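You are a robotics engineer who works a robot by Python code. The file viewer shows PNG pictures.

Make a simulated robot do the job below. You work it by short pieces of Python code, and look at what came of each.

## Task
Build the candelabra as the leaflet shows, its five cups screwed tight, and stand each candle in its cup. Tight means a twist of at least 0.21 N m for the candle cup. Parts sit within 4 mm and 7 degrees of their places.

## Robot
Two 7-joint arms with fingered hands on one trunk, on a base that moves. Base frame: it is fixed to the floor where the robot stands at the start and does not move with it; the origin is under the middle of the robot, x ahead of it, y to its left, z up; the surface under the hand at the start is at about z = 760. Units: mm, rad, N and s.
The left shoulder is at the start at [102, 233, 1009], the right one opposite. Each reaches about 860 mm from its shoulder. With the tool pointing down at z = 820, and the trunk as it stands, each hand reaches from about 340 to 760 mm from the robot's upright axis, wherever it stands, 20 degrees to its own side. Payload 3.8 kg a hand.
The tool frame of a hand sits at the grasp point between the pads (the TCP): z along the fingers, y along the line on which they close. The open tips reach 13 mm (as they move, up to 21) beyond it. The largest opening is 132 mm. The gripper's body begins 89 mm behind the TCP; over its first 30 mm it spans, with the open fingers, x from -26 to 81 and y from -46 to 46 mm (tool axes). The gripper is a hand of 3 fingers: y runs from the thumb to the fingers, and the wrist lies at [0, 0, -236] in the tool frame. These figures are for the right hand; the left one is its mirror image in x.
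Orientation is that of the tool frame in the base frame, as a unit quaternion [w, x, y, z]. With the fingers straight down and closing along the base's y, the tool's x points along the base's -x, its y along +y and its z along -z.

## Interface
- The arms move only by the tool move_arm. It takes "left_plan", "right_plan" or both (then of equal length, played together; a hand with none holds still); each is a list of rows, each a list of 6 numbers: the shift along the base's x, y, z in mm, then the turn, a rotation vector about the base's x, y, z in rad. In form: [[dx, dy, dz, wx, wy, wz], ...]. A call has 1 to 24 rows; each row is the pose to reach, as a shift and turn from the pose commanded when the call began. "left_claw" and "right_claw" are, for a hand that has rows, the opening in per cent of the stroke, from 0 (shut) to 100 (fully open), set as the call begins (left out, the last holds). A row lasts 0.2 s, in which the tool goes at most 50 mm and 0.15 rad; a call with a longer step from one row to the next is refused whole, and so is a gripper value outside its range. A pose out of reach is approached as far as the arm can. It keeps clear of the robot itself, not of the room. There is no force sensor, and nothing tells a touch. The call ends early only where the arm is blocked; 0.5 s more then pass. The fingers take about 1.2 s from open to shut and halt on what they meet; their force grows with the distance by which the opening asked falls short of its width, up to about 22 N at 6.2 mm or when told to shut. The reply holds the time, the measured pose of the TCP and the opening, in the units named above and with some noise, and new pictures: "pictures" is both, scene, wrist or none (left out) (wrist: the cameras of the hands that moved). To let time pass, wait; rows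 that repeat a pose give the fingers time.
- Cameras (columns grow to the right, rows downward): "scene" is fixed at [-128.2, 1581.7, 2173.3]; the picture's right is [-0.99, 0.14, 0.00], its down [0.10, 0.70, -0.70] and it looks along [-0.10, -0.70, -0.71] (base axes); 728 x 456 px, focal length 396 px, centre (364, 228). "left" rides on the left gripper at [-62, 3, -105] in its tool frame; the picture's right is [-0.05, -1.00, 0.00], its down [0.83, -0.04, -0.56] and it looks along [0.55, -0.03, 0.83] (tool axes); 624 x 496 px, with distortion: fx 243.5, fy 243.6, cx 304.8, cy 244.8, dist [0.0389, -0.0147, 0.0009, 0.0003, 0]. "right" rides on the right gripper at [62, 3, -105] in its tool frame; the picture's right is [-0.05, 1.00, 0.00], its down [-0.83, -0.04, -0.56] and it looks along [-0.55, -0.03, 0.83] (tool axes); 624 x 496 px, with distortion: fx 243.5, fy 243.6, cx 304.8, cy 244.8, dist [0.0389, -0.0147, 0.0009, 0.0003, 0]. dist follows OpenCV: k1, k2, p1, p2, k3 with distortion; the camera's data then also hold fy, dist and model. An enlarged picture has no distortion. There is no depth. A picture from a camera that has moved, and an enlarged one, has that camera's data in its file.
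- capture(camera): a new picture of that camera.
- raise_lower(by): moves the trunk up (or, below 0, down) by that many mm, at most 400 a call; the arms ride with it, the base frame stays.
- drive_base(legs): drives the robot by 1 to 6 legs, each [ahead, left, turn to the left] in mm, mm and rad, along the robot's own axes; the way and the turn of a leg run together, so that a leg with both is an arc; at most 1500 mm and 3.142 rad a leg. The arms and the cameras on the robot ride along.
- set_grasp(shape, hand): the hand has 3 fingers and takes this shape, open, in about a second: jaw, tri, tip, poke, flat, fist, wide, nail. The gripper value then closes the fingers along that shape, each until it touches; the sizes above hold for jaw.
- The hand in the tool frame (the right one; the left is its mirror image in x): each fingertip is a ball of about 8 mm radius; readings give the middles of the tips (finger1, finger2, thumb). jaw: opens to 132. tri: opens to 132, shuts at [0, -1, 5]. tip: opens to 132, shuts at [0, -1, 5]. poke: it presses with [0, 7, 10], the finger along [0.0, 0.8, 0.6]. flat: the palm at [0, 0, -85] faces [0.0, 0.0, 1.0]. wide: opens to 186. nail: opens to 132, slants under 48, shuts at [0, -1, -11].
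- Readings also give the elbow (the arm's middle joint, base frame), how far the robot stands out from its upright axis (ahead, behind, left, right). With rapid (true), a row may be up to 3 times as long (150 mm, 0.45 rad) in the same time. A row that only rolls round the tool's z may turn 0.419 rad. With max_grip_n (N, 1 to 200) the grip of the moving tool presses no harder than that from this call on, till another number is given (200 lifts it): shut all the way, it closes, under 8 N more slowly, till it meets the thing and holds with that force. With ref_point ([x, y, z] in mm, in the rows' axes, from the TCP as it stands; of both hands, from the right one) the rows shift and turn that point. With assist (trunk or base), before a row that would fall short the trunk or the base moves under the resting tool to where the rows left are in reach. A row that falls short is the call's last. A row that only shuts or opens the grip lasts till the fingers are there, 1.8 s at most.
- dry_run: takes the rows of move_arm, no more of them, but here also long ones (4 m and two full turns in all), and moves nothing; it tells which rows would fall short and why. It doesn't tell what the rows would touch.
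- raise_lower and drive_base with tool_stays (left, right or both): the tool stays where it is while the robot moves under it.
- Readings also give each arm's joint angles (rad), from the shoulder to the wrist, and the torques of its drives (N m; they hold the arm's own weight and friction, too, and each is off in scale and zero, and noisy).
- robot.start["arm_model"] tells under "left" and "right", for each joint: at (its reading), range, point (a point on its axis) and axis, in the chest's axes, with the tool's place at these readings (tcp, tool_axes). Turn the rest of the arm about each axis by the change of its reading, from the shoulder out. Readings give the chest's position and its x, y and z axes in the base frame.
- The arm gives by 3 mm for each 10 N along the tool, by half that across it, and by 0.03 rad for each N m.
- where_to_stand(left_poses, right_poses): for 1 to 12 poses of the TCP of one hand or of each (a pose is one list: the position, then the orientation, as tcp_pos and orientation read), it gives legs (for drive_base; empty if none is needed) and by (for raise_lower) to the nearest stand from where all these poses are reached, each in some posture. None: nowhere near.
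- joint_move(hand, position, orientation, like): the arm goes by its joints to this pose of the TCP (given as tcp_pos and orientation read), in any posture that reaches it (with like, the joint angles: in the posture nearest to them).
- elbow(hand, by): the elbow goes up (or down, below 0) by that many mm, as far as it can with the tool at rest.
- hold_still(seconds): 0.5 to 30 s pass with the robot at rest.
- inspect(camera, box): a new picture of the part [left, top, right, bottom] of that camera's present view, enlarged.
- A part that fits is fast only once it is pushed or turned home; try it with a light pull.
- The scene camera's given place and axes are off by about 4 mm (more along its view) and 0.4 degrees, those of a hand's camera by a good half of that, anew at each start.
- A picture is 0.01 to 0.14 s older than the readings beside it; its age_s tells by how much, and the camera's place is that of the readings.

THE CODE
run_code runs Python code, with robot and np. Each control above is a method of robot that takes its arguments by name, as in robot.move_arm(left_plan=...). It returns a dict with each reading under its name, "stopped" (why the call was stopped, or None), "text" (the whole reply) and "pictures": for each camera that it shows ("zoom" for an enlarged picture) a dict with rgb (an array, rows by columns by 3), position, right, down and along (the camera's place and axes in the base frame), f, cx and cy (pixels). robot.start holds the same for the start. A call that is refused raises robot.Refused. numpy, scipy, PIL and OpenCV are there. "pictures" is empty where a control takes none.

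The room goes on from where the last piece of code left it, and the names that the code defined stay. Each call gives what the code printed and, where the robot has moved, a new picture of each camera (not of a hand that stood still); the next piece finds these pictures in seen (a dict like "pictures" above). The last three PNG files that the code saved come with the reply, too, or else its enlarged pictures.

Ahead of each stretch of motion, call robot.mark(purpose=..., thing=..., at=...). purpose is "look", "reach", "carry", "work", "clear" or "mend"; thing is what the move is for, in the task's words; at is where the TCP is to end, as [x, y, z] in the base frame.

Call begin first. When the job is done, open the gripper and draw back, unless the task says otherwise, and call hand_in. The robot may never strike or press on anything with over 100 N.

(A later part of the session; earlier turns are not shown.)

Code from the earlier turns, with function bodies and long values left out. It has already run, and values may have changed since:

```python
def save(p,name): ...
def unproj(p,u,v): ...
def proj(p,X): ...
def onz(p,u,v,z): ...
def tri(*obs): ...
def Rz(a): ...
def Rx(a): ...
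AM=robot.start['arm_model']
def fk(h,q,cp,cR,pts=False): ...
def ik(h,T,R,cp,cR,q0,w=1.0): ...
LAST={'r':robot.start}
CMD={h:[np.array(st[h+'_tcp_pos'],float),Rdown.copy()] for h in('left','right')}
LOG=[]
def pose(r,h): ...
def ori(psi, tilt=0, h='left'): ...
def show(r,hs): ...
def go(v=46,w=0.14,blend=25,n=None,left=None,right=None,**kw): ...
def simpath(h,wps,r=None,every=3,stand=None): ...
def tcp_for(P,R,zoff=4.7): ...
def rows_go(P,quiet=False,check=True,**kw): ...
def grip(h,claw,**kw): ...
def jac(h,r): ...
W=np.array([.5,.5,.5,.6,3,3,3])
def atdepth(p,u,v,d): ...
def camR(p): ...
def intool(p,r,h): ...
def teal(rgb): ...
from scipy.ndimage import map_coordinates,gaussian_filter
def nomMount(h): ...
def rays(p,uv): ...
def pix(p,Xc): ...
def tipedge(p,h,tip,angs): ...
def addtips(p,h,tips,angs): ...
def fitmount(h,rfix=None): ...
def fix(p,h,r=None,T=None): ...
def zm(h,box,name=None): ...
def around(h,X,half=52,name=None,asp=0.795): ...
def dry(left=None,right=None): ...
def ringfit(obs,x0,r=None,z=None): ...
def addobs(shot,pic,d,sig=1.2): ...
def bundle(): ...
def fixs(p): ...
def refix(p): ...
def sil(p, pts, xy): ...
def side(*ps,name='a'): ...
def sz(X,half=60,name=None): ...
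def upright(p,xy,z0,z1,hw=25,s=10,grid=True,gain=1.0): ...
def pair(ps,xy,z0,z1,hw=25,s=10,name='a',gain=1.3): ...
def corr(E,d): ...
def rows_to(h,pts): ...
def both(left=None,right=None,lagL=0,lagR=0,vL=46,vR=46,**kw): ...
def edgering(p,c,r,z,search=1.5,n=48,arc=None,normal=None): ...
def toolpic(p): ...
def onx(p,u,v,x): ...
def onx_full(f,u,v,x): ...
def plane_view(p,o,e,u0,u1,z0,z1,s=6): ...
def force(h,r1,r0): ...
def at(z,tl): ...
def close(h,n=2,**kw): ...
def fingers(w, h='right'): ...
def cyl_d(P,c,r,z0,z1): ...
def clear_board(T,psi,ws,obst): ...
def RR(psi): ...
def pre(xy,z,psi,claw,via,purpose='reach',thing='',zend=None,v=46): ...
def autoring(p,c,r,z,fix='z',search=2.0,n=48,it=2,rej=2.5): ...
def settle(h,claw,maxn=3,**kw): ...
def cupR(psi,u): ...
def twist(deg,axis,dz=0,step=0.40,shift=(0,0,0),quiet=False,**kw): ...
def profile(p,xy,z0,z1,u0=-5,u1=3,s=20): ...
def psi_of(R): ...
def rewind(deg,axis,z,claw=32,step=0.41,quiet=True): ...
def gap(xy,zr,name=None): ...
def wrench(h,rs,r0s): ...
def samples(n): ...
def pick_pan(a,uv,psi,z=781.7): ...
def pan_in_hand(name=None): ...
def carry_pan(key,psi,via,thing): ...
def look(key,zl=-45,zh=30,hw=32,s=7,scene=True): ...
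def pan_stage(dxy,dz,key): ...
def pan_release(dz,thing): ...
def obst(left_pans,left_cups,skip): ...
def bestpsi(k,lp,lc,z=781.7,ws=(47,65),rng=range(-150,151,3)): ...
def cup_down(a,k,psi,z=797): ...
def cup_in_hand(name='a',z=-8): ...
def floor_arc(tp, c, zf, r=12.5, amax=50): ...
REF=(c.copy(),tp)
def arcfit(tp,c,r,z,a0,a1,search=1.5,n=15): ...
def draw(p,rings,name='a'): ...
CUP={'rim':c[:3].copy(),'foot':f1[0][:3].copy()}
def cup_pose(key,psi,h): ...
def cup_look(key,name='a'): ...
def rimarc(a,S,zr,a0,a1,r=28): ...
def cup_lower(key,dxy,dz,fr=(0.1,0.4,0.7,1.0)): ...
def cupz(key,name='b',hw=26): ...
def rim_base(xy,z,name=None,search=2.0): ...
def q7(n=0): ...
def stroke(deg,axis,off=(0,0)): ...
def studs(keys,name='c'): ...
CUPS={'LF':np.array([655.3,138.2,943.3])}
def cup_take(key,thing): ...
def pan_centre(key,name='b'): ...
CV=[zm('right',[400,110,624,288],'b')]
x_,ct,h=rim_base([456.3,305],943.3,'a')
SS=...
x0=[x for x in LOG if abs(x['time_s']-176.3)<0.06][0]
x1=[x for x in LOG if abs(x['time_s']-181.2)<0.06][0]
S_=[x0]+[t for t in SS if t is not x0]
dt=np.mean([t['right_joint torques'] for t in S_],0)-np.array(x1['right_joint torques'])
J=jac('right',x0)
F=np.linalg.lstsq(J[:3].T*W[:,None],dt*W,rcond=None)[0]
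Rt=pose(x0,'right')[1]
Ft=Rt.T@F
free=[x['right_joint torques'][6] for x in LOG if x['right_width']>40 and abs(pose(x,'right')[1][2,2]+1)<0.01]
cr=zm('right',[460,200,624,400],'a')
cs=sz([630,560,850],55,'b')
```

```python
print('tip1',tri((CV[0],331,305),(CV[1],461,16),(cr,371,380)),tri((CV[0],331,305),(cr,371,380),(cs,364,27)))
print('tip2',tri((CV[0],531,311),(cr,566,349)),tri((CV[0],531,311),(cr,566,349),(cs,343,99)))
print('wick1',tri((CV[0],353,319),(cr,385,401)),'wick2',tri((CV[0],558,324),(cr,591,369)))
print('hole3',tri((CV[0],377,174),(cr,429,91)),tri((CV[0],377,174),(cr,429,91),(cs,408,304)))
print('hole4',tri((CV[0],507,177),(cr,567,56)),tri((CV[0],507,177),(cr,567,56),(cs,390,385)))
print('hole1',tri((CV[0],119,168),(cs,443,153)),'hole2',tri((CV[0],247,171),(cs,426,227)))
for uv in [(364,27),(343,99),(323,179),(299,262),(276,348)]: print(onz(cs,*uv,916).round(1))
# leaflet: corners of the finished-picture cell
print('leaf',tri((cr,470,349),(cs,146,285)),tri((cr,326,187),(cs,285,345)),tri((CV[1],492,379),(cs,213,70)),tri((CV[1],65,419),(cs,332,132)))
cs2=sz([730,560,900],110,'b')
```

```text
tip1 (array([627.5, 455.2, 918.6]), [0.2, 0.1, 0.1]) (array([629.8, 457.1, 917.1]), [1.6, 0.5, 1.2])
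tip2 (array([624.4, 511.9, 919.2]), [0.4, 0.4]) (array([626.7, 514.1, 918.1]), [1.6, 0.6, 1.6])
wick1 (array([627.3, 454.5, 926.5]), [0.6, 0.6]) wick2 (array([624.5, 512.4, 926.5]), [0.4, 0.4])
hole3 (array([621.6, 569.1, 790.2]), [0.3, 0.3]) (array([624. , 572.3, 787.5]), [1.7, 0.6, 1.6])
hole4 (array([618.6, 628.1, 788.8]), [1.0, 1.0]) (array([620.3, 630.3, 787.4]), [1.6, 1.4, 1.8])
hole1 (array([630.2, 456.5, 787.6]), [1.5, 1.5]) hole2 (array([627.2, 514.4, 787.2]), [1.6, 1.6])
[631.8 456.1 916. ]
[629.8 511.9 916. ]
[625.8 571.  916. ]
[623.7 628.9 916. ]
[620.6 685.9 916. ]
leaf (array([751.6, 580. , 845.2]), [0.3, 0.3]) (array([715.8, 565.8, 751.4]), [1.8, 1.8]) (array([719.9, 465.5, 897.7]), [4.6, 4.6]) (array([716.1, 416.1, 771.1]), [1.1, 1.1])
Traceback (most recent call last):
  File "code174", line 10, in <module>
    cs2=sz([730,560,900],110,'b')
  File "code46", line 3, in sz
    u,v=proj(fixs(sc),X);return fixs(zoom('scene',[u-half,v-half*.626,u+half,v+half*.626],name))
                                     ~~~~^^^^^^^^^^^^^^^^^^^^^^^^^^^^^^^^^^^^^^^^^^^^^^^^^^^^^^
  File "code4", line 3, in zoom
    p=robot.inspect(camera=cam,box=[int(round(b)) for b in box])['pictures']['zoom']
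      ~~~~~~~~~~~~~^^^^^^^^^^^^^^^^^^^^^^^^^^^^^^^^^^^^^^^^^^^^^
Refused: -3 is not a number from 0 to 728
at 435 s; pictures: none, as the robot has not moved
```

```python
CN={1:np.array([627.6,455.2]),2:np.array([624.6,512.3]),3:np.array([621.7,569.6]),4:np.array([618.8,627.2]),5:np.array([615.9,684.6])}
E=pair([cr,CV[0]],CN[2],780,935,20,4.5,'a')
tpR=REF[1];d=unproj(tpR,300,242);o=tpR['position'];t=(REF[0][0]-12.5-o[0])/d[0];print('socket floor edge',(o+t*d).round(1),'depth',(o+t*d)[2]-REF[0][2])
CUPS['M']=np.array([555.5,220.5,1019.5]);print(CUPS)
r0=LAST['r'];cp=np.array(r0['chest position']);cR=np.array(r0['chest axes']).T;q0=np.array(r0['left_joint angles'])
print(AM['left']['range'])
for sh in ([0,0,0],[-80,0,0],[-80,60,0],[-110,80,0]):
    print('shift',sh);q=q0
    for nm,T in [('c1',[*CN[1],864]),('c5',[*CN[5],864]),('c5up',[*CN[5],1040])]+[(k,CUPS[k]+[0,0,dz]) for k in CUPS for dz in (74,125)]:
        q,e,a_=ik('left',np.array(T,float),ori(90,0,'left'),cp+sh,cR,q0)
        print('  ',nm,np.round(T),q.round(2),round(e,1),round(a_,3),'elbow',fk('left',q,cp+sh,cR,True)[2][3].round())
```

```text
centres at px [90, 271] right dirs [[0.64, -0.77], [0.95, -0.31]]
socket floor edge [-12.7   1.5  15.7] depth 24.546393888719727
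{'LF': array([655.3, 138.2, 943.3]), 'SN': array([495.6, 152.3, 993.4]), 'SF': array([615.29, 289.48, 993.4 ]), 'LN': array([456.61, 303.28, 943.3 ]), 'M': array([ 555.5,  220.5, 1019.5])}
[[-1.15192, 2.96706], [-0.40143, 2.56563], [-2.56563, 2.56563], [0.03491, 2.51327], [-2.86234, 2.86234], [-2.00713, 2.00713], [-3.00197, 3.00197]]
shift [0, 0, 0]
   c1 [628. 455. 864.] [ 1.97  1.59 -1.74  2.02 -1.44  1.23  0.8 ] 0.0 0.0 elbow [ 410.  636. 1197.]
   c5 [616. 685. 864.] [ 1.84  1.84 -1.79  1.56 -1.28  1.22  0.04] 0.0 0.0 elbow [ 333.  666. 1195.]
   c5up [ 616.  685. 1040.] [ 2.2   1.87 -1.64  1.44 -1.31  1.74  0.02] 0.0 0.0 elbow [ 323.  662. 1218.]
   LF [ 655.  138. 1017.] [ 2.43  0.79 -1.68  1.62 -1.05  1.41  1.24] 0.0 0.0 elbow [ 536.  410. 1287.]
   LF [ 655.  138. 1068.] [ 2.5   0.79 -1.65  1.54 -0.98  1.51  1.2 ] 0.0 0.0 elbow [ 524.  407. 1307.]
   SN [ 496.  152. 1067.] [ 2.56  0.94 -1.46  2.11 -0.92  1.43  1.65] 0.0 0.0 elbow [ 497.  450. 1328.]
   SN [ 496.  152. 1118.] [ 2.62  0.95 -1.4   2.   -0.83  1.55  1.61] 0.0 0.0 elbow [ 486.  451. 1341.]
   SF [ 615.  289. 1067.] [ 2.47  1.27 -1.63  1.93 -1.04  1.56  1.13] 0.0 0.0 elbow [ 465.  548. 1291.]
   SF [ 615.  289. 1118.] [ 2.56  1.25 -1.61  1.82 -0.96  1.67  1.09] 0.0 0.0 elbow [ 457.  539. 1310.]
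   LN [ 457.  303. 1017.] [ 2.97  1.42 -2.1   2.51 -0.93  1.24  1.35] 3.3 0.017 elbow [ 379.  577. 1337.]
   LN [ 457.  303. 1068.] [ 2.5   1.49 -1.36  2.44 -0.84  1.57  1.49] 0.0 0.0 elbow [ 410.  598. 1285.]
   M [ 556.  220. 1094.] [ 2.55  1.14 -1.52  2.01 -0.93  1.56  1.38] 0.0 0.0 elbow [ 476.  508. 1316.]
   M [ 556.  220. 1144.] [ 2.62  1.12 -1.49  1.89 -0.86  1.67  1.34] 0.0 0.0 elbow [ 466.  502. 1332.]
shift [-80, 0, 0]
   c1 [628. 455. 864.] [ 1.98  1.39 -1.76  1.68 -1.35  1.24  0.64] 0.0 0.0 elbow [ 383.  602. 1192.]
   c5 [616. 685. 864.] [ 1.84  1.58 -1.78  1.21 -1.19  1.27 -0.06] 0.0 0.0 elbow [ 331.  641. 1179.]
   c5up [ 616.  685. 1040.] [ 2.26  1.59 -1.83  1.06 -1.24  1.68 -0.1 ] 0.0 0.0 elbow [ 326.  626. 1234.]
   LF [ 655.  138. 1017.] [ 2.39  0.66 -1.73  1.24 -1.03  1.47  0.99] 0.0 0.0 elbow [ 470.  373. 1268.]
   LF [ 655.  138. 1068.] [ 2.47  0.64 -1.73  1.14 -0.97  1.56  0.94] 0.0 0.0 elbow [ 459.  364. 1290.]
   SN [ 496.  152. 1067.] [ 2.53  0.91 -1.56  1.87 -0.97  1.47  1.42] 0.0 0.0 elbow [ 428.  443. 1317.]
   SN [ 496.  152. 1118.] [ 2.59  0.91 -1.52  1.77 -0.9   1.58  1.38] 0.0 0.0 elbow [ 417.  440. 1333.]
   SF [ 615.  289. 1067.] [ 2.45  1.12 -1.71  1.6  -1.05  1.57  0.92] 0.0 0.0 elbow [ 414.  510. 1290.]
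   SF [ 615.  289. 1118.] [ 2.54  1.1  -1.72  1.49 -0.99  1.66  0.87] 0.0 0.0 elbow [ 406.  499. 1311.]
   LN [ 457.  303. 1017.] [ 2.4   1.42 -1.58  2.29 -1.08  1.47  1.33] 0.0 0.0 elbow [ 359.  586. 1271.]
   LN [ 457.  303. 1068.] [ 2.49  1.42 -1.53  2.21 -0.97  1.58  1.29] 0.0 0.0 elbow [ 351.  582. 1286.]
   M [ 556.  220. 1094.] [ 2.52  1.04 -1.63  1.73 -0.98  1.57  1.16] 0.0 0.0 elbow [ 414.  484. 1312.]
   M [ 556.  220. 1144.] [ 2.6   1.02 -1.62  1.61 -0.92  1.68  1.11] 0.0 0.0 elbow [ 404.  474. 1331.]
shift [-80, 60, 0]
   c1 [628. 455. 864.] [ 2.02  1.29 -1.76  1.72 -1.36  1.23  0.8 ] 0.0 0.0 elbow [ 409.  637. 1193.]
   c5 [616. 685. 864.] [ 1.88  1.59 -1.78  1.41 -1.26  1.25  0.15] 0.0 0.0 elbow [ 330.  700. 1186.]
   c5up [ 616.  685. 1040.] [ 2.29  1.61 -1.8   1.28 -1.24  1.67  0.11] 0.0 0.0 elbow [ 319.  688. 1237.]
   LF [ 655.  138. 1017.] [ 2.4   0.47 -1.73  1.05 -0.99  1.49  0.99] 0.0 0.0 elbow [ 471.  374. 1260.]
   LF [ 655.  138. 1068.] [ 2.48  0.45 -1.74  0.94 -0.93  1.59  0.93] 0.0 0.0 elbow [ 459.  363. 1281.]
   SN [ 496.  152. 1067.] [ 2.55  0.73 -1.56  1.73 -0.96  1.46  1.46] 0.0 0.0 elbow [ 439.  446. 1320.]
   SN [ 496.  152. 1118.] [ 2.61  0.73 -1.52  1.62 -0.89  1.57  1.42] 0.0 0.0 elbow [ 427.  443. 1336.]
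   SF [ 615.  289. 1067.] [ 2.46  0.97 -1.7   1.53 -1.02  1.54  1.  ] 0.0 0.0 elbow [ 433.  527. 1296.]
   SF [ 615.  289. 1118.] [ 2.55  0.95 -1.71  1.43 -0.96  1.64  0.95] 0.0 0.0 elbow [ 423.  516. 1317.]
   LN [ 457.  303. 1017.] [ 2.44  1.21 -1.58  2.23 -1.07  1.4   1.46] 0.0 0.0 elbow [ 398.  594. 1289.]
   LN [ 457.  303. 1068.] [ 2.51  1.22 -1.52  2.15 -0.96  1.51  1.41] 0.0 0.0 elbow [ 386.  594. 1305.]
   M [ 556.  220. 1094.] [ 2.54  0.88 -1.62  1.62 -0.96  1.55  1.22] 0.0 0.0 elbow [ 431.  492. 1318.]
   M [ 556.  220. 1144.] [ 2.61  0.86 -1.6   1.5  -0.9   1.66  1.17] 0.0 0.0 elbow [ 419.  483. 1337.]
shift [-110, 80, 0]
   c1 [628. 455. 864.] [ 2.03  1.18 -1.77  1.58 -1.32  1.24  0.76] 0.0 0.0 elbow [ 403.  630. 1190.]
   c5 [616. 685. 864.] [ 1.9   1.49 -1.78  1.32 -1.24  1.26  0.16] 0.0 0.0 elbow [ 329.  703. 1181.]
   c5up [ 616.  685. 1040.] [ 2.29  1.5  -1.82  1.18 -1.21  1.65  0.11] 0.0 0.0 elbow [ 319.  689. 1242.]
   LF [ 655.  138. 1017.] [ 2.38  0.31 -1.76  0.71 -0.96  1.57  0.84] 0.0 0.0 elbow [ 439.  344. 1237.]
   LF [ 655.  138. 1068.] [ 2.45  0.24 -1.8   0.52 -0.89  1.69  0.75] 0.0 0.0 elbow [ 425.  322. 1250.]
   SN [ 496.  152. 1067.] [ 2.54  0.65 -1.59  1.56 -0.95  1.48  1.38] 0.0 0.0 elbow [ 414.  440. 1315.]
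   SN [ 496.  152. 1118.] [ 2.6   0.65 -1.56  1.46 -0.9   1.59  1.33] 0.0 0.0 elbow [ 402.  435. 1332.]
   SF [ 615.  289. 1067.] [ 2.45  0.86 -1.73  1.36 -1.01  1.55  0.93] 0.0 0.0 elbow [ 417.  513. 1293.]
   SF [ 615.  289. 1118.] [ 2.54  0.83 -1.74  1.24 -0.95  1.65  0.87] 0.0 0.0 elbow [ 407.  500. 1314.]
   LN [ 457.  303. 1017.] [ 2.44  1.13 -1.61  2.11 -1.08  1.4   1.41] 0.0 0.0 elbow [ 384.  591. 1290.]
   LN [ 457.  303. 1068.] [ 2.51  1.14 -1.56  2.03 -0.98  1.51  1.37] 0.0 0.0 elbow [ 372.  590. 1307.]
   M [ 556.  220. 1094.] [ 2.53  0.78 -1.65  1.45 -0.95  1.56  1.14] 0.0 0.0 elbow [ 410.  481. 1315.]
   M [ 556.  220. 1144.] [ 2.61  0.75 -1.65  1.33 -0.89  1.67  1.08] 0.0 0.0 elbow [ 398.  470. 1334.]
at 435 s; pictures: a.png
```

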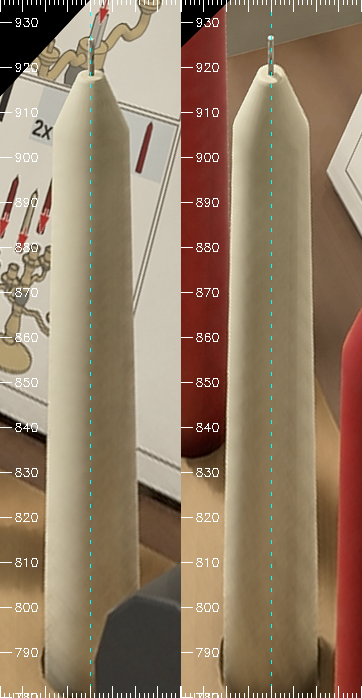

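```python
Robs=ori(104,38,'right');Tobs=np.array([645,-120,1065.])-Robs@np.array([62,3,-105.]);print(Tobs)
p0=CMD['right'][0];Tpre=Tobs+[80,0,0]
robot.mark(purpose='clear',thing='last cup',at=Tpre.tolist())
wp=[(p0+[0,0,26],None),(p0+[-4,-6,62],None),([432,190,1046],RR(10)),([520,50,1050],ori(55,12,'right')),(Tpre,Robs)]
dry(right=wp);simpath('right',wp,every=4)
```

```text
[ 620.45248068   -9.14458107 1020.42988234]
18 rows: ['every row is in reach']
1 [456. 304. 956.] [ 2.38  0.2  -1.39  1.67  1.91 -1.39  0.58] 0.0 0.0 elbow [ 537.   19. 1235.]
5 [ 438.  180. 1046.] [ 2.4   0.6  -1.19  2.07  2.07 -1.52  0.23] 0.0 0.0 elbow [ 544. -100. 1282.]
9 [ 498.   85. 1049.] [ 2.29  1.02 -1.17  2.29  2.   -1.48 -0.51] 0.0 0.0 elbow [ 521. -237. 1267.]
13 [ 585.   29. 1039.] [ 1.99  1.34 -1.09  2.17  1.98 -1.33 -1.49] 0.0 0.0 elbow [ 475. -335. 1209.]
17 [ 688.   -5. 1023.] [ 1.7   1.23 -0.94  1.64  2.16 -1.43 -2.48] 0.0 0.0 elbow [ 496. -332. 1142.]
18 [ 700.   -9. 1020.] [ 1.68  1.19 -0.92  1.54  2.17 -1.48 -2.6 ] 0.0 0.0 elbow [ 503. -324. 1134.]
at 435 s; pictures: scene
```

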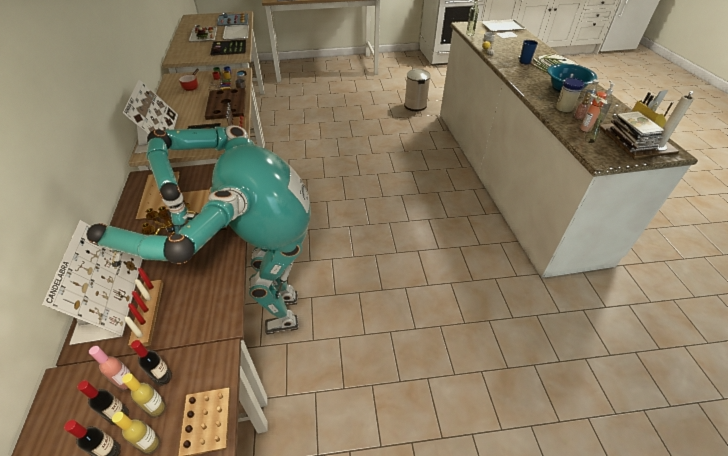

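```python
r=go(right=wp,right_claw=100,v=44)
b0_=np.array(r['robot x, y, heading'])
robot.mark(purpose='reach',thing='first red candle',at=[float(CN[1][0]),float(CN[1][1]),864.0])
r=robot.drive_base(legs=[[-80,0,0]]);LAST['r']=r;LOG.append(r);print(r['stopped'],r['robot x, y, heading'])
db=np.array(r['robot x, y, heading'])-b0_
for h_ in('left','right'):
    cb=np.r_[b0_[:2],0];CMD[h_]=[cb+np.r_[db[:2],0]+Rz(db[2])@(CMD[h_][0]-cb),Rz(db[2])@CMD[h_][1]]
show(r,['left','right'])
o=zm('right',[200,190,430,373],'a')
```

```text
right tcp [ 700.6   -9.9 1020.6] err [ 0.1 -0.8  0.2] rot err [ 0.002  0.005 -0.001] w 130.7 
  tips [[12.3, 73.5, 5.4], [-11.4, 73.8, 5.1], [0.4, -74.6, 4.0]] 
  q [1.578, 1.119, -0.744, 1.524, 2.077, -1.567, -2.552] tq [15.45, 7.22, 5.86, 0.67, 0.45, 0.38, 0.02]
t 438.6 stopped None chest [212.1, 124.4, 1112.3] base [182.3, 125.4, 0.004]
None [105.6, 123.5, -0.0]
left tcp [525.3 451.6 994.9] err [-1.3  3.2 -0.1] rot err [ 0.001 -0.001  0.003] w 130.9 
  tips [[-12.0, 74.0, 4.9], [13.0, 73.9, 4.0], [0.4, -75.3, 3.6]] 
  q [2.101, 1.81, -1.646, 1.861, -0.869, 1.401, 0.246] tq [10.0, 0.34, 6.16, -2.7, 0.39, 0.06, -0.04]
right tcp [ 621.2   -9.7 1019.2] err [-2.   3.4 -1.2] rot err [ 0.002  0.003 -0.001] w 130.7 
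  tips [[12.3, 73.5, 5.4], [-11.4, 73.8, 5.1], [0.4, -74.6, 4.0]] 
  q [1.576, 1.121, -0.744, 1.527, 2.075, -1.564, -2.548] tq [15.35, 6.38, 6.43, -0.04, 0.61, 0.29, 0.0]
t 440.2 stopped None chest [133.8, 125.5, 1112.6] base [105.6, 123.5, -0.0]
at 440 s; pictures: scene, right, left, a.png
```

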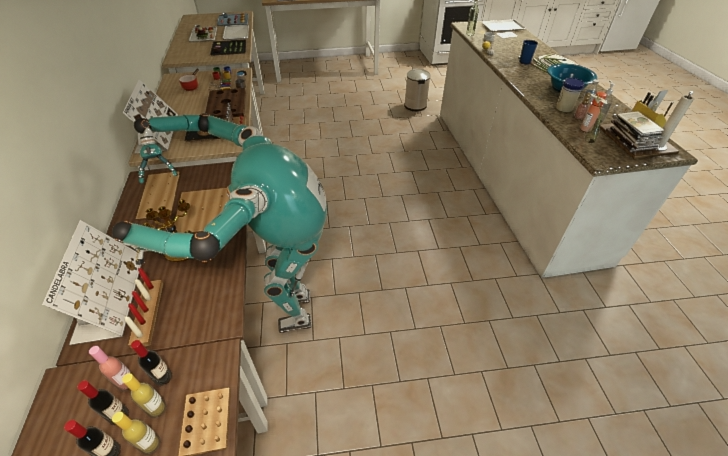

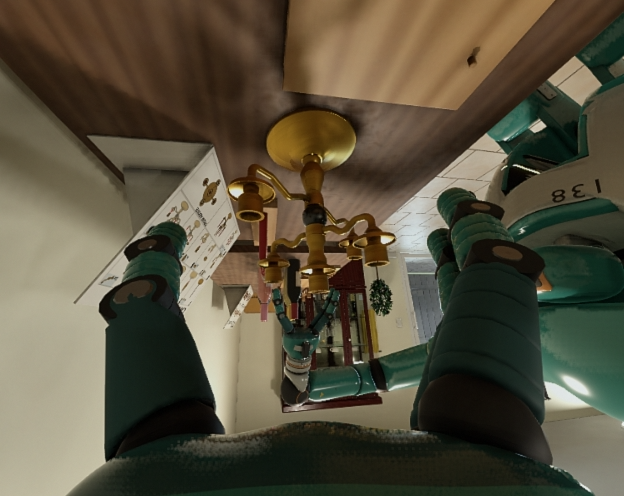

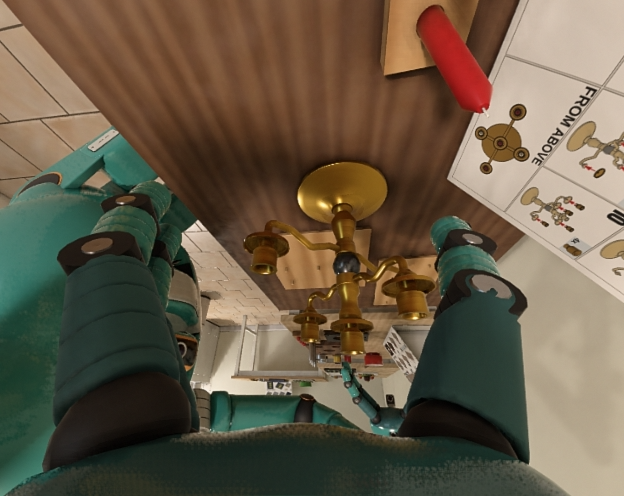

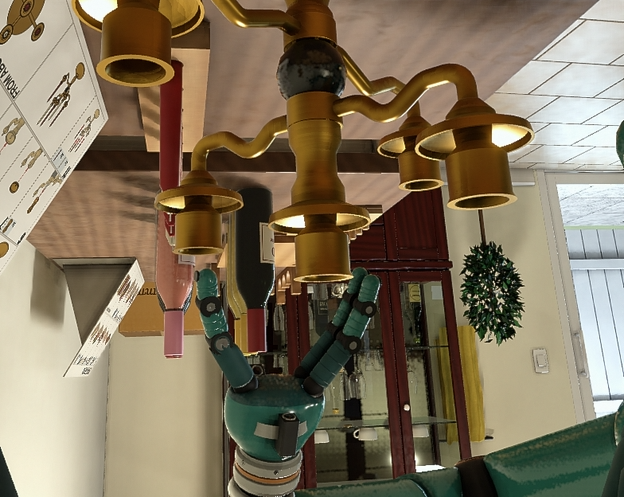

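```python
CMD['right']=[Tpre+[-79.2,0.6,0],Robs.copy()];CMD['left']=[np.array([602,452,995.])+[-79,1.2,0],ori(80,25,'left')]
ims=[];PV={}
for k in ['LF','SN','LN','SF','M']:
    S=CUPS[k];pr=around('right',S,30);pl=around('left',S,30);PV[k]=(pr,pl)
    o=[upright(p,S[:2],S[2]-20,S[2]+12,20,7,gain=1.3) for p in (pr,pl)];ims.append(np.vstack([x[0] for x in o]));print(k,[x[1].round(2).tolist() for x in o])
save(np.hstack(ims),'a.png')
cl1=around('left',[*CN[1],900],60,'b')
```

```text
LF [[1.0, -0.03], [-0.96, -0.27]]
SN [[0.88, 0.48], [-0.99, 0.11]]
LN [[0.91, 0.41], [-0.95, 0.32]]
SF [[1.0, 0.08], [-0.96, -0.28]]
M [[0.97, 0.26], [-1.0, -0.05]]
at 440 s; pictures: a.png, b.png
```

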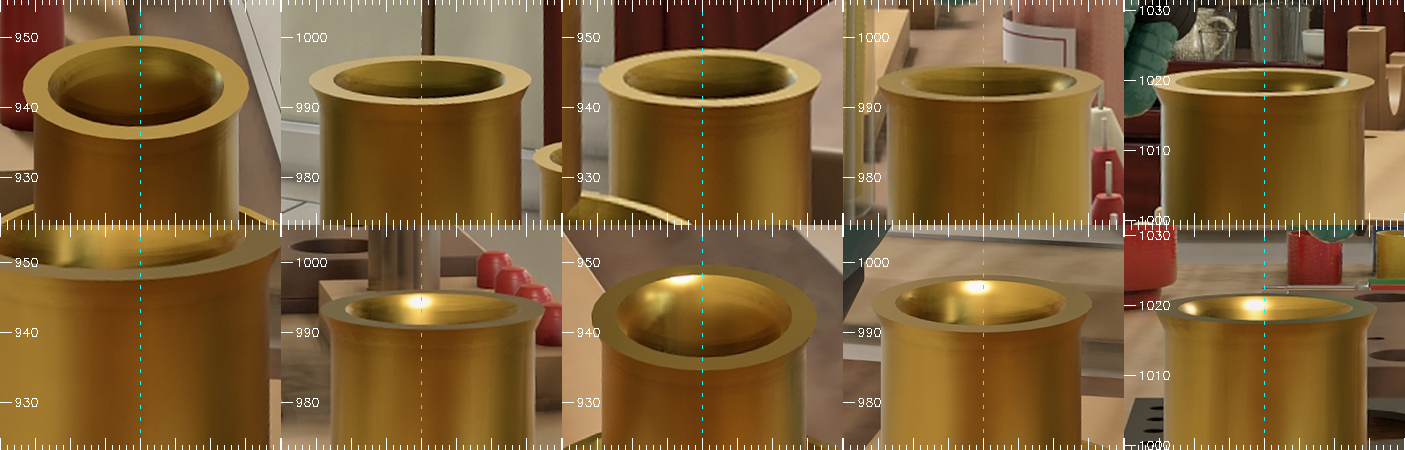

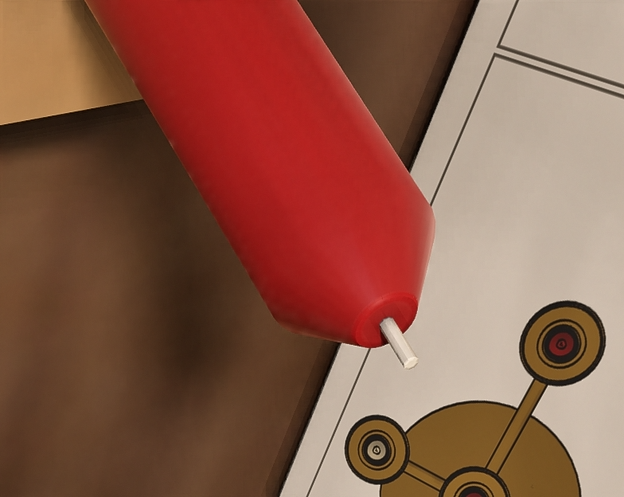

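```python
print(onz(cl1,386,320,918.6))
def RL(psi): return ori(psi,0,'left')
def tip_fit(p,xy,z=918.6):
    x,n=autoring(p,xy,3.6,z,search=1.2);return x,n
r=go(left=[([612,456,985],RL(118)),([*CN[1],945],RL(130))],left_claw=27,v=36)
a=zm('left',[235,150,385,269],'a');print(proj(a,[*CN[1],918.6]),proj(a,[*CN[1],789.5]))
```

```text
[629.31674084 456.68017558 918.6       ]
left tcp [628.4 453.7 943.9] err [ 0.8 -1.5 -1.1] rot err [0.003 0.001 0.005] w 35.4 
  tips [[-11.5, 25.8, 4.6], [11.8, 24.4, 4.6], [0.5, -26.1, 4.6]] 
  q [2.154, 1.424, -1.754, 1.653, -1.258, 1.405, 1.318] tq [14.6, 1.2, 6.08, -2.85, 0.06, 0.19, 0.04]
t 442.7 stopped None chest [133.9, 124.6, 1110.4] base [105.3, 123.5, -0.0]
[288.31412504 236.31766567] [288.7739273   13.85709072]
at 443 s; pictures: scene, left, a.png
```

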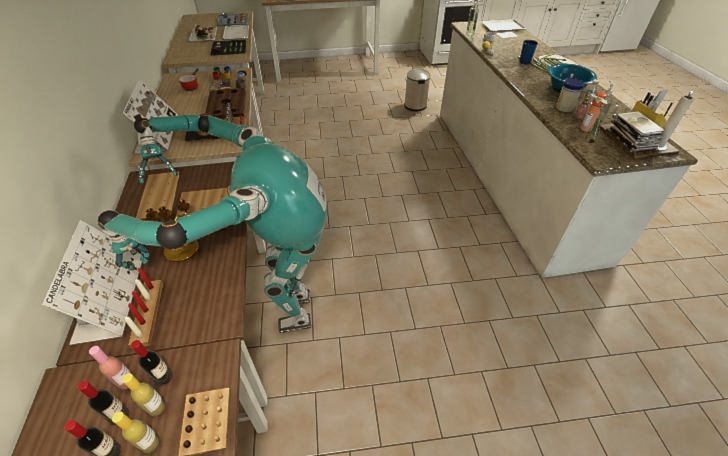

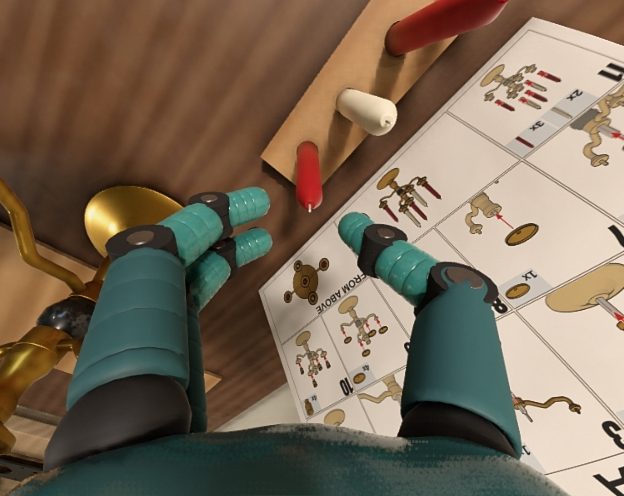

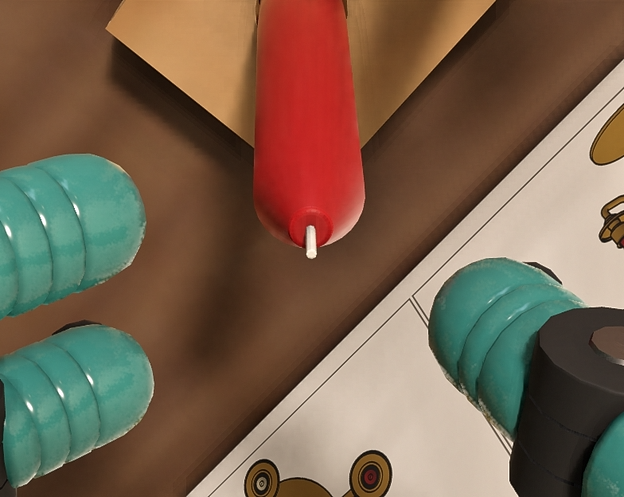

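```python
print(onz(a,310.5,229,918.6),tri((a,310.5,229),(cl1,386,320)))
a2=around('left',[*CN[2],918],26,'b');print(proj(a2,[*CN[2],918.6]))
NEUL=np.array([0,2.0,0])
def candle_down(a,uv,k,psi,z=863.5):
    c=onz(a,*uv,918.6);CN[k]=c[:2].copy();print('tip',c.round(1))
    dl=a['T']-CMD['left'][0];R=RL(psi);G=np.r_[c[:2],z]-dl*0.6-R@NEUL
    r=go(left=[(np.r_[G[:2],CMD['left'][0][2]-12],R),(G,R)],v=26,blend=8)
    h=zm('left',[225,130,395,390],'a');tp=toolpic(h);print('tip expected',proj(tp,[0,2,-55]).round(),'hole',proj(tp,[0,2,74]).round());return h,tp
h,tp=candle_down(a,(310.5,229),1,130)
```

```text
[629.10974896 458.14238731 918.6       ] (array([627.9, 458.8, 921.5]), [0.4, 0.4])
[316.37045822 245.83145624]
tip [629.1 458.1 918.6]
left tcp [631.8 457.5 864.1] err [ 1.5 -2.7 -0.1] rot err [0.005 0.002 0.004] w 35.3 
  tips [[-12.1, 24.9, 4.6], [11.8, 24.4, 4.6], [0.5, -26.1, 4.6]] 
  q [1.998, 1.382, -1.78, 1.651, -1.335, 1.239, 1.321] tq [14.75, 2.5, 6.25, -2.56, 0.08, 0.02, -0.04]
t 444.2 stopped None chest [133.9, 124.6, 1110.4] base [105.3, 123.5, -0.0]
tip expected [286. 362.] hole [295.  96.]
at 444 s; pictures: scene, left, b.png, a.png
```

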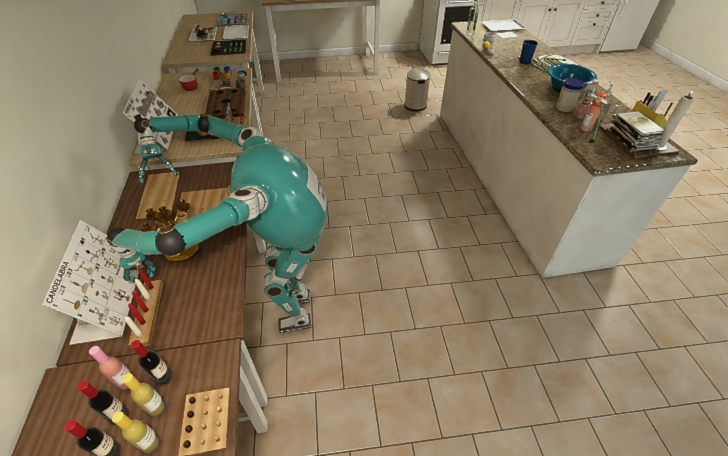

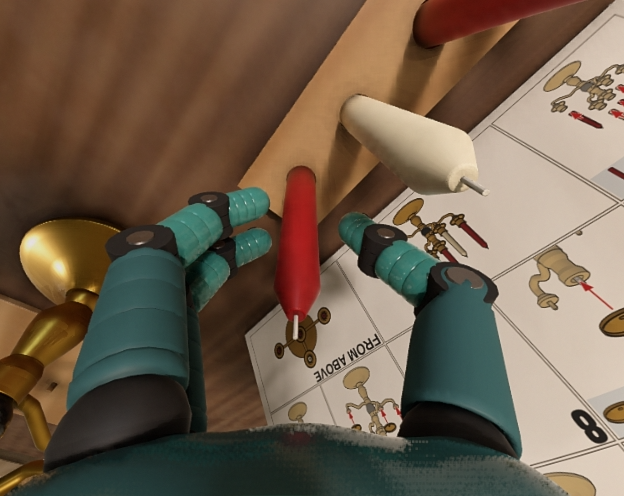

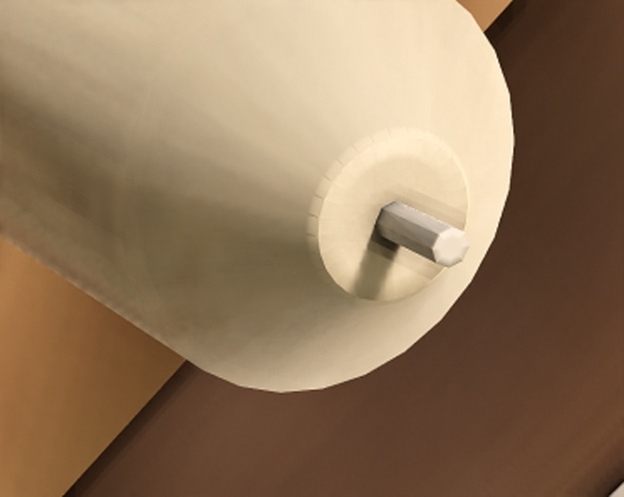

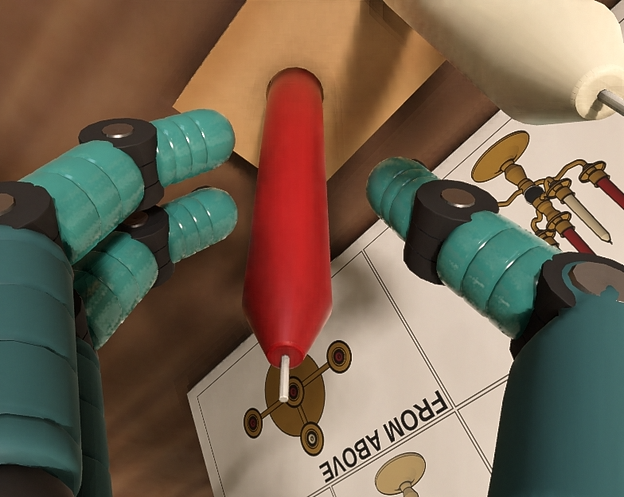

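```python
t2=tri((a2,392,218),(h,601,96));print('tip2',t2, onz(a2,392,218,918.6))
r=close('left',n=2,max_grip_n=12)
S=CUPS['LF'];robot.mark(purpose='carry',thing='first red candle',at=[float(S[0]),float(S[1]),1015.0])
r=go(left=[(CMD['left'][0]+[0,0,90],None)],v=24)
h=zm('left',[225,130,395,390],'a');tp=toolpic(h)
hb=zm('left',[270,135,335,187],'b');tpb=toolpic(hb)
o=around('right',CMD['left'][0]-[0,0,30],48)
pair([o,sz(CMD['left'][0]-[0,0,30],40)],CMD['left'][0][:2],CMD['left'][0][2]-115,CMD['left'][0][2]+20,25,4,'c')
```

```text
tip2 (array([626.6, 514.4, 917. ]), [0.8, 0.8]) [625.99958385 514.9927805  918.6       ]
left tcp [632.  457.3 864.4] err [ 1.7 -2.9  0.2] rot err [0.003 0.001 0.004] w 8.9 
  tips [[-11.2, 12.6, 4.7], [12.2, 12.8, 6.0], [0.2, -14.6, 4.2]] 
  q [1.998, 1.382, -1.778, 1.651, -1.333, 1.239, 1.321] tq [14.49, 3.32, 6.42, -2.84, -0.03, 0.0, -0.03]
t 445.9 stopped None chest [134.0, 124.6, 1110.4] base [105.3, 123.5, -0.0]
left tcp [630.3 458.4 954.6] err [ 0.  -1.8  0.4] rot err [0.003 0.001 0.004] w 8.2 
  tips [[-11.2, 12.6, 4.7], [12.2, 12.8, 6.0], [0.2, -14.6, 4.2]] 
  q [2.108, 1.424, -1.698, 1.627, -1.267, 1.436, 1.295] tq [14.87, 2.05, 6.58, -2.68, -0.05, 0.12, 0.01]
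t 447.3 stopped None chest [130.7, 125.8, 1115.1] base [105.3, 123.5, -0.0]
centres at px [100, 301] right dirs [[1.0, 0.03], [-0.83, -0.56]]
at 447 s; pictures: scene, left, a.png, b.png, c.png
```

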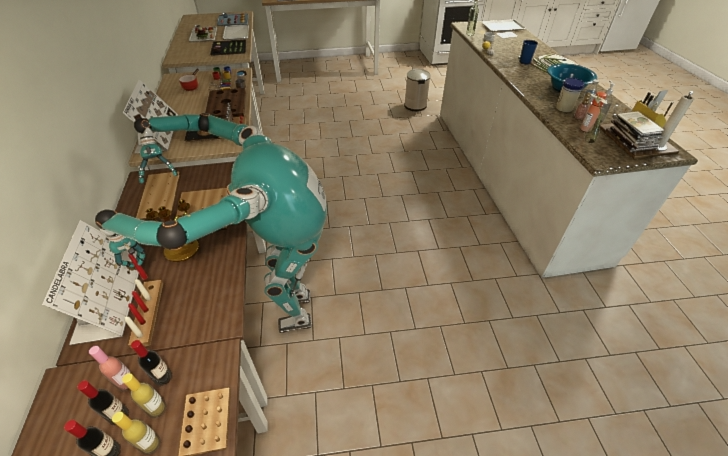

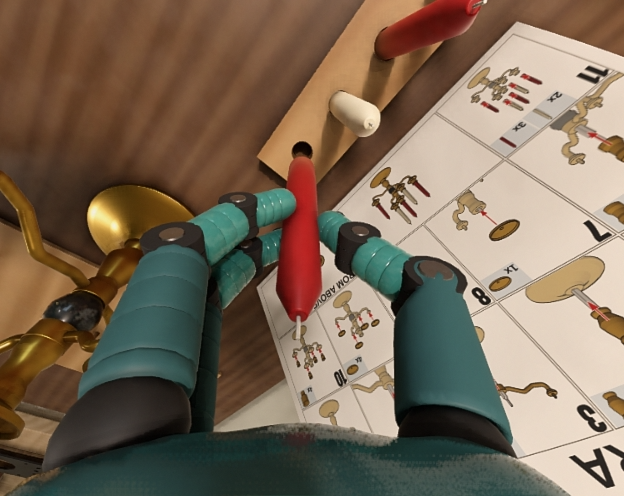

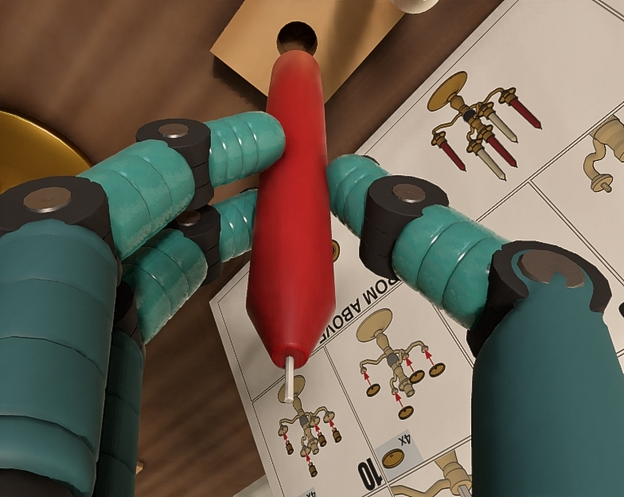

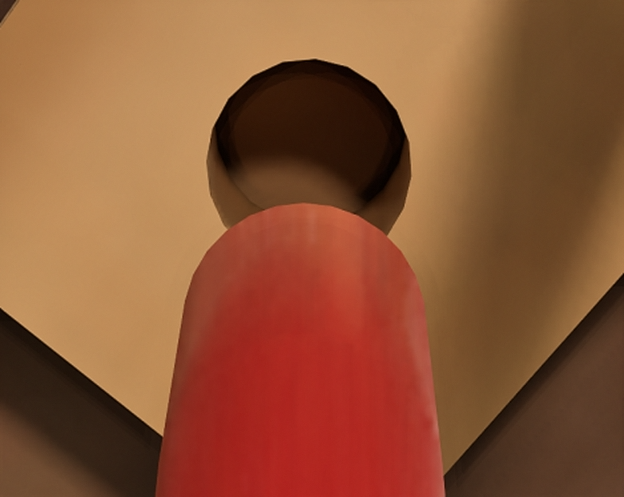

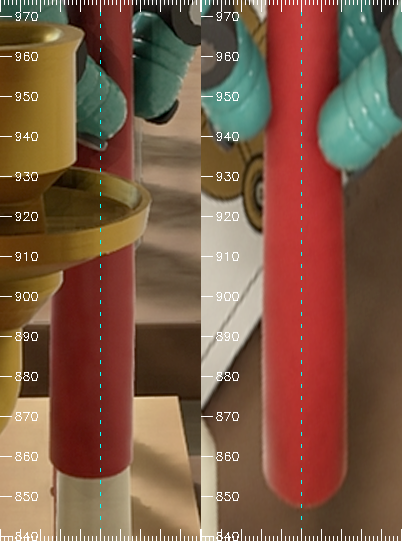

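```python
CN[2]=np.array([626.3,514.7])
def candle_fit(tpb,tp,uv,zb=96,name='b'):
    d=unproj(tp,*uv);o=tp['position'];tip=o+d*((zb-150-o[2])/d[2])
    best=None;img=gaussian_filter(tpb['rgb'].astype(float),(1,1,0));ts=np.radians(np.linspace(110,250,25))
    for x in np.arange(-8,8.1,0.4):
        for y in np.arange(-6,10.1,0.4):
            def ring(r):
                u=proj(tpb,np.c_[x+r*np.cos(ts),y+r*np.sin(ts),np.full(len(ts),zb)]);return np.stack([map_coordinates(img[...,k],[u[:,1],u[:,0]],order=1) for k in range(3)],1)
            s_=np.minimum(np.linalg.norm(ring(10.1)-ring(10.9),axis=1),50).sum()
            if best is None or s_>best[0]: best=(s_,x,y)
    x,e,pts=arcfit(tpb,best[1:],10.5,zb,110,250,search=0.7,n=21)
    print('tip',tip.round(2),'bottom',x,e,'tilt deg',np.degrees((x[:2]-tip[:2])/150).round(1))
    CUP['rim']=tip;CUP['foot']=x[:3].copy();save(draw(tpb,[x]),name+'.png')
candle_fit(tpb,tp,(290,360))
```

```text
tip [  0.7    1.29 -54.  ] bottom [-1.69  1.99 96.   10.5 ] 0.8 tilt deg [-0.9  0.3]
at 447 s; pictures: b.png
```

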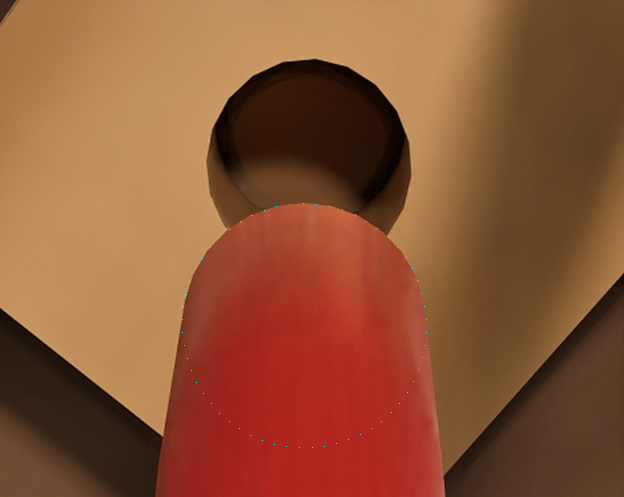

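```python
def candle_pose(key,psi,h):
    u=CUP['foot']-CUP['rim'];u=u*[0.8,0.8,1];R=cupR(psi,u);return CUPS[key]+[0,0,h]-R@CUP['foot'],R
def candle_look(key,name='a'):
    S=CUPS[key];a=zm('left',[250,120,354,203]);b=around('right',S+[0,0,5],30)
    tpa=toolpic(a);x,e,pts=arcfit(tpa,CUP['foot'][:2],10.5,CUP['foot'][2],110,250,search=1.2,n=21);ft=a['T']+a['Rt']@x[:3]
    d=a['position'][:2]-S[:2];an=np.degrees(np.arctan2(d[1],d[0]))
    img=gaussian_filter(a['rgb'].astype(float),(1,1,0));ts=np.radians(an+np.linspace(-85,85,35));best=None
    for dx in np.arange(-5,5.01,0.25):
        for dy in np.arange(-5,5.01,0.25):
            def ring(r):
                uv=proj(a,np.c_[S[0]+dx+r*np.cos(ts),S[1]+dy+r*np.sin(ts),np.full(len(ts),S[2])]);return np.stack([map_coordinates(img[...,k],[uv[:,1],uv[:,0]],order=1) for k in range(3)],1)
            s_=np.minimum(np.linalg.norm(ring(16.35)-ring(15.75),axis=1),25).sum()+np.minimum(np.linalg.norm(ring(12.8)-ring(12.2),axis=1),25).sum()
            if best is None or s_>best[0]: best=(s_,dx,dy)
    c=np.r_[S[0]+best[1],S[1]+best[2],S[2]]
    print('bottom in tool',x[:2],e,'bottom',ft.round(1),'cup',c.round(1),'cup-bottom',(c-ft).round(1))
    im,e2=upright(b,S[:2],S[2]-22,S[2]+33,24,9,gain=1.3);print('observer right dir',e2.round(2),'centre px',624+216)
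    save(np.hstack([draw(a,[[*c,16],[*c,12.5],[*ft,10.5]])[:495],im[:495]]),name+'.png');return c,ft,e2
G,R=candle_pose('LF',165,6)
r=go(left=[([648,405,1070],RL(138)),([672,290,1112],RL(150)),(G+[4,22,32],R),(G,R)],v=42)
c,ft,e2=candle_look('LF')
```

```text
left tcp [ 657.3  138.1 1044.6] err [ 1.1 -1.6 -0.7] rot err [ 0.002 -0.001  0.001] w 8.6 
  tips [[-12.0, 12.5, 4.6], [12.2, 12.8, 6.0], [0.2, -14.6, 4.2]] 
  q [2.402, 0.654, -1.674, 1.189, -1.052, 1.545, 2.292] tq [18.63, 5.29, 5.5, -3.34, -0.05, -0.05, -0.07]
t 450.2 stopped None chest [131.3, 125.3, 1111.6] base [105.3, 123.5, -0.0]
bottom in tool [-1.9   1.42] 0.4 bottom [656.4 137.8 948.3] cup [654.  136.4 943.3] cup-bottom [-2.4 -1.3 -5. ]
observer right dir [ 1.   -0.03] centre px 840
at 450 s; pictures: scene, left, a.png
```

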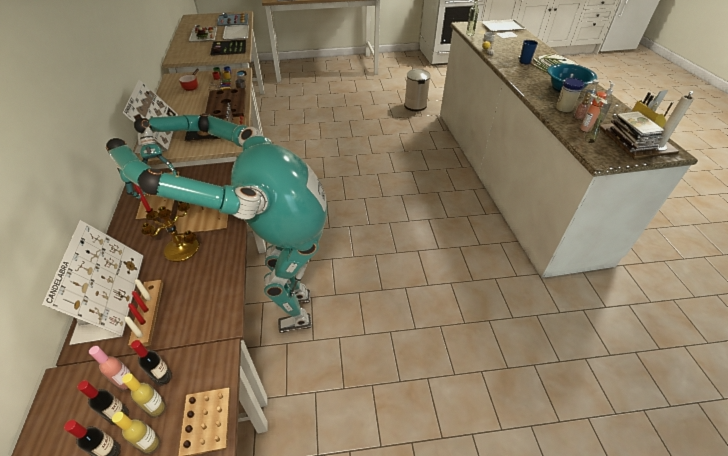

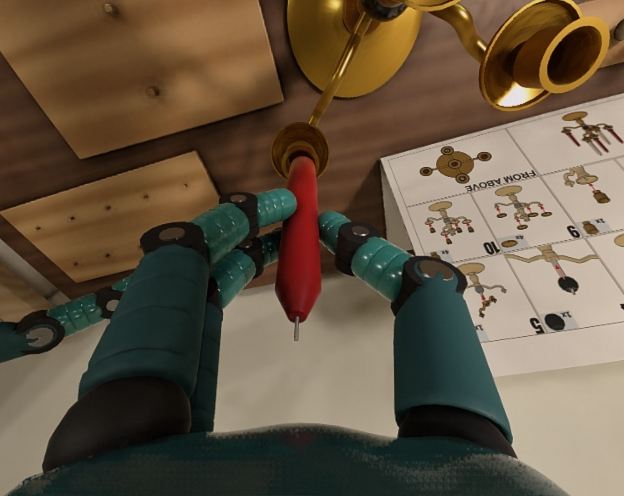

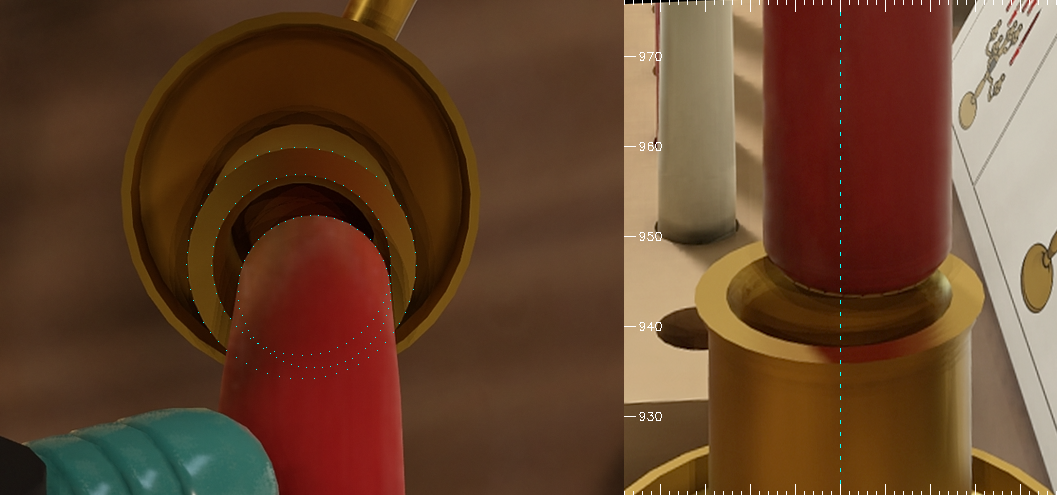

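```python
def candle_lower(key,dxy,dz,fr=(0.08,0.25,0.5,0.75,1.0)):
    tq=LAST['r'];p0=CMD['left'][0]+[*dxy,0]
    r=rows_go(rows_to('left',[p0-[0,0,dz*f] for f in fr]))
    print('force',force('left',r,tq))
    S=CUPS[key];b=around('right',S+[0,0,60],70);a=zm('left',[250,120,354,203])
    im,e2=upright(b,S[:2],S[2]-25,S[2]+140,40,3,gain=1.3)
    b=around('right',S+[0,0,5],30);im2,e2=upright(b,S[:2],S[2]-22,S[2]+33,24,9,gain=1.3)
    save(np.hstack([a['rgb'][:495],im[:495],im2[:495]]),'a.png');return r
REF0=LAST['r']
r=candle_lower('LF',[-2.1,-1.35],18)
```

```text
left tcp [ 654.7  136.1 1027.8] err [ 0.6 -2.2  0.5] rot err [ 0.004 -0.003  0.001] w 8.7 
  tips [[-12.0, 12.5, 4.6], [12.2, 12.8, 6.0], [0.2, -14.6, 4.2]] 
  q [2.381, 0.661, -1.681, 1.232, -1.066, 1.506, 2.314] tq [18.48, 5.4, 5.28, -3.47, -0.1, 0.0, 0.02]
t 451.4 stopped None chest [131.4, 125.3, 1111.6] base [105.3, 123.5, -0.0]
force [ 0.1  0.3 -0.2]
at 451 s; pictures: scene, left, a.png
```

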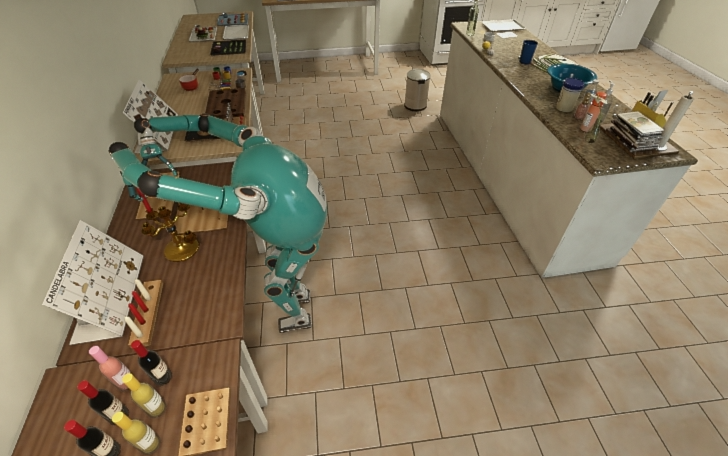

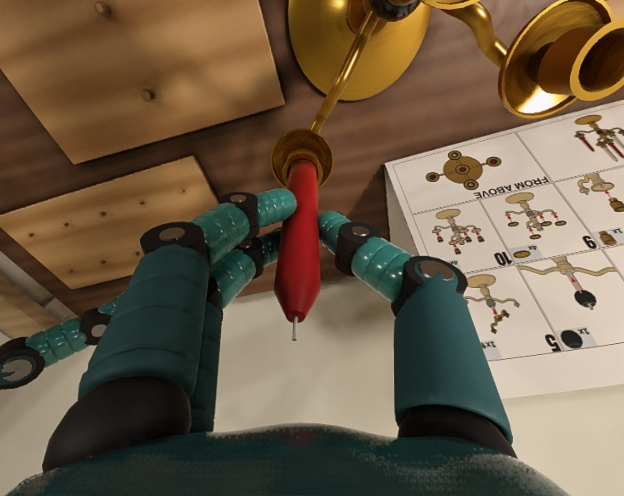

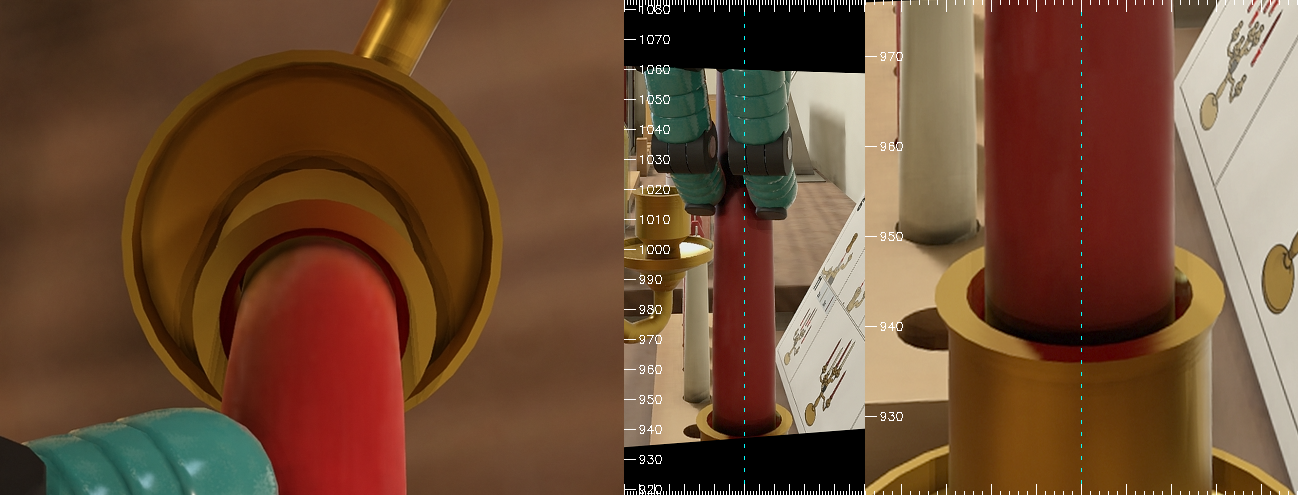

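```python
r=candle_lower('LF',[0,0],11.2,fr=(0.35,0.65,0.85,1.0))
h=zm('left',[225,130,395,390],'b');tp=toolpic(h);print(proj(tp,CUP['rim']))
```

```text
left tcp [ 655.5  136.2 1018.7] err [ 1.4 -2.1  2.6] rot err [-0.002  0.001  0.001] w 9.1 
  tips [[-12.0, 12.5, 4.6], [11.6, 11.3, 4.8], [0.2, -14.6, 4.2]] 
  q [2.349, 0.653, -1.689, 1.234, -1.072, 1.48, 2.313] tq [16.34, 3.66, 4.32, -2.52, 0.1, 0.08, -0.07]
t 452.7 stopped None chest [130.4, 125.5, 1115.9] base [105.3, 123.5, -0.0]
force [-0.9 -0.3 -4.6]
[290. 360.]
at 453 s; pictures: scene, left, a.png, b.png
```

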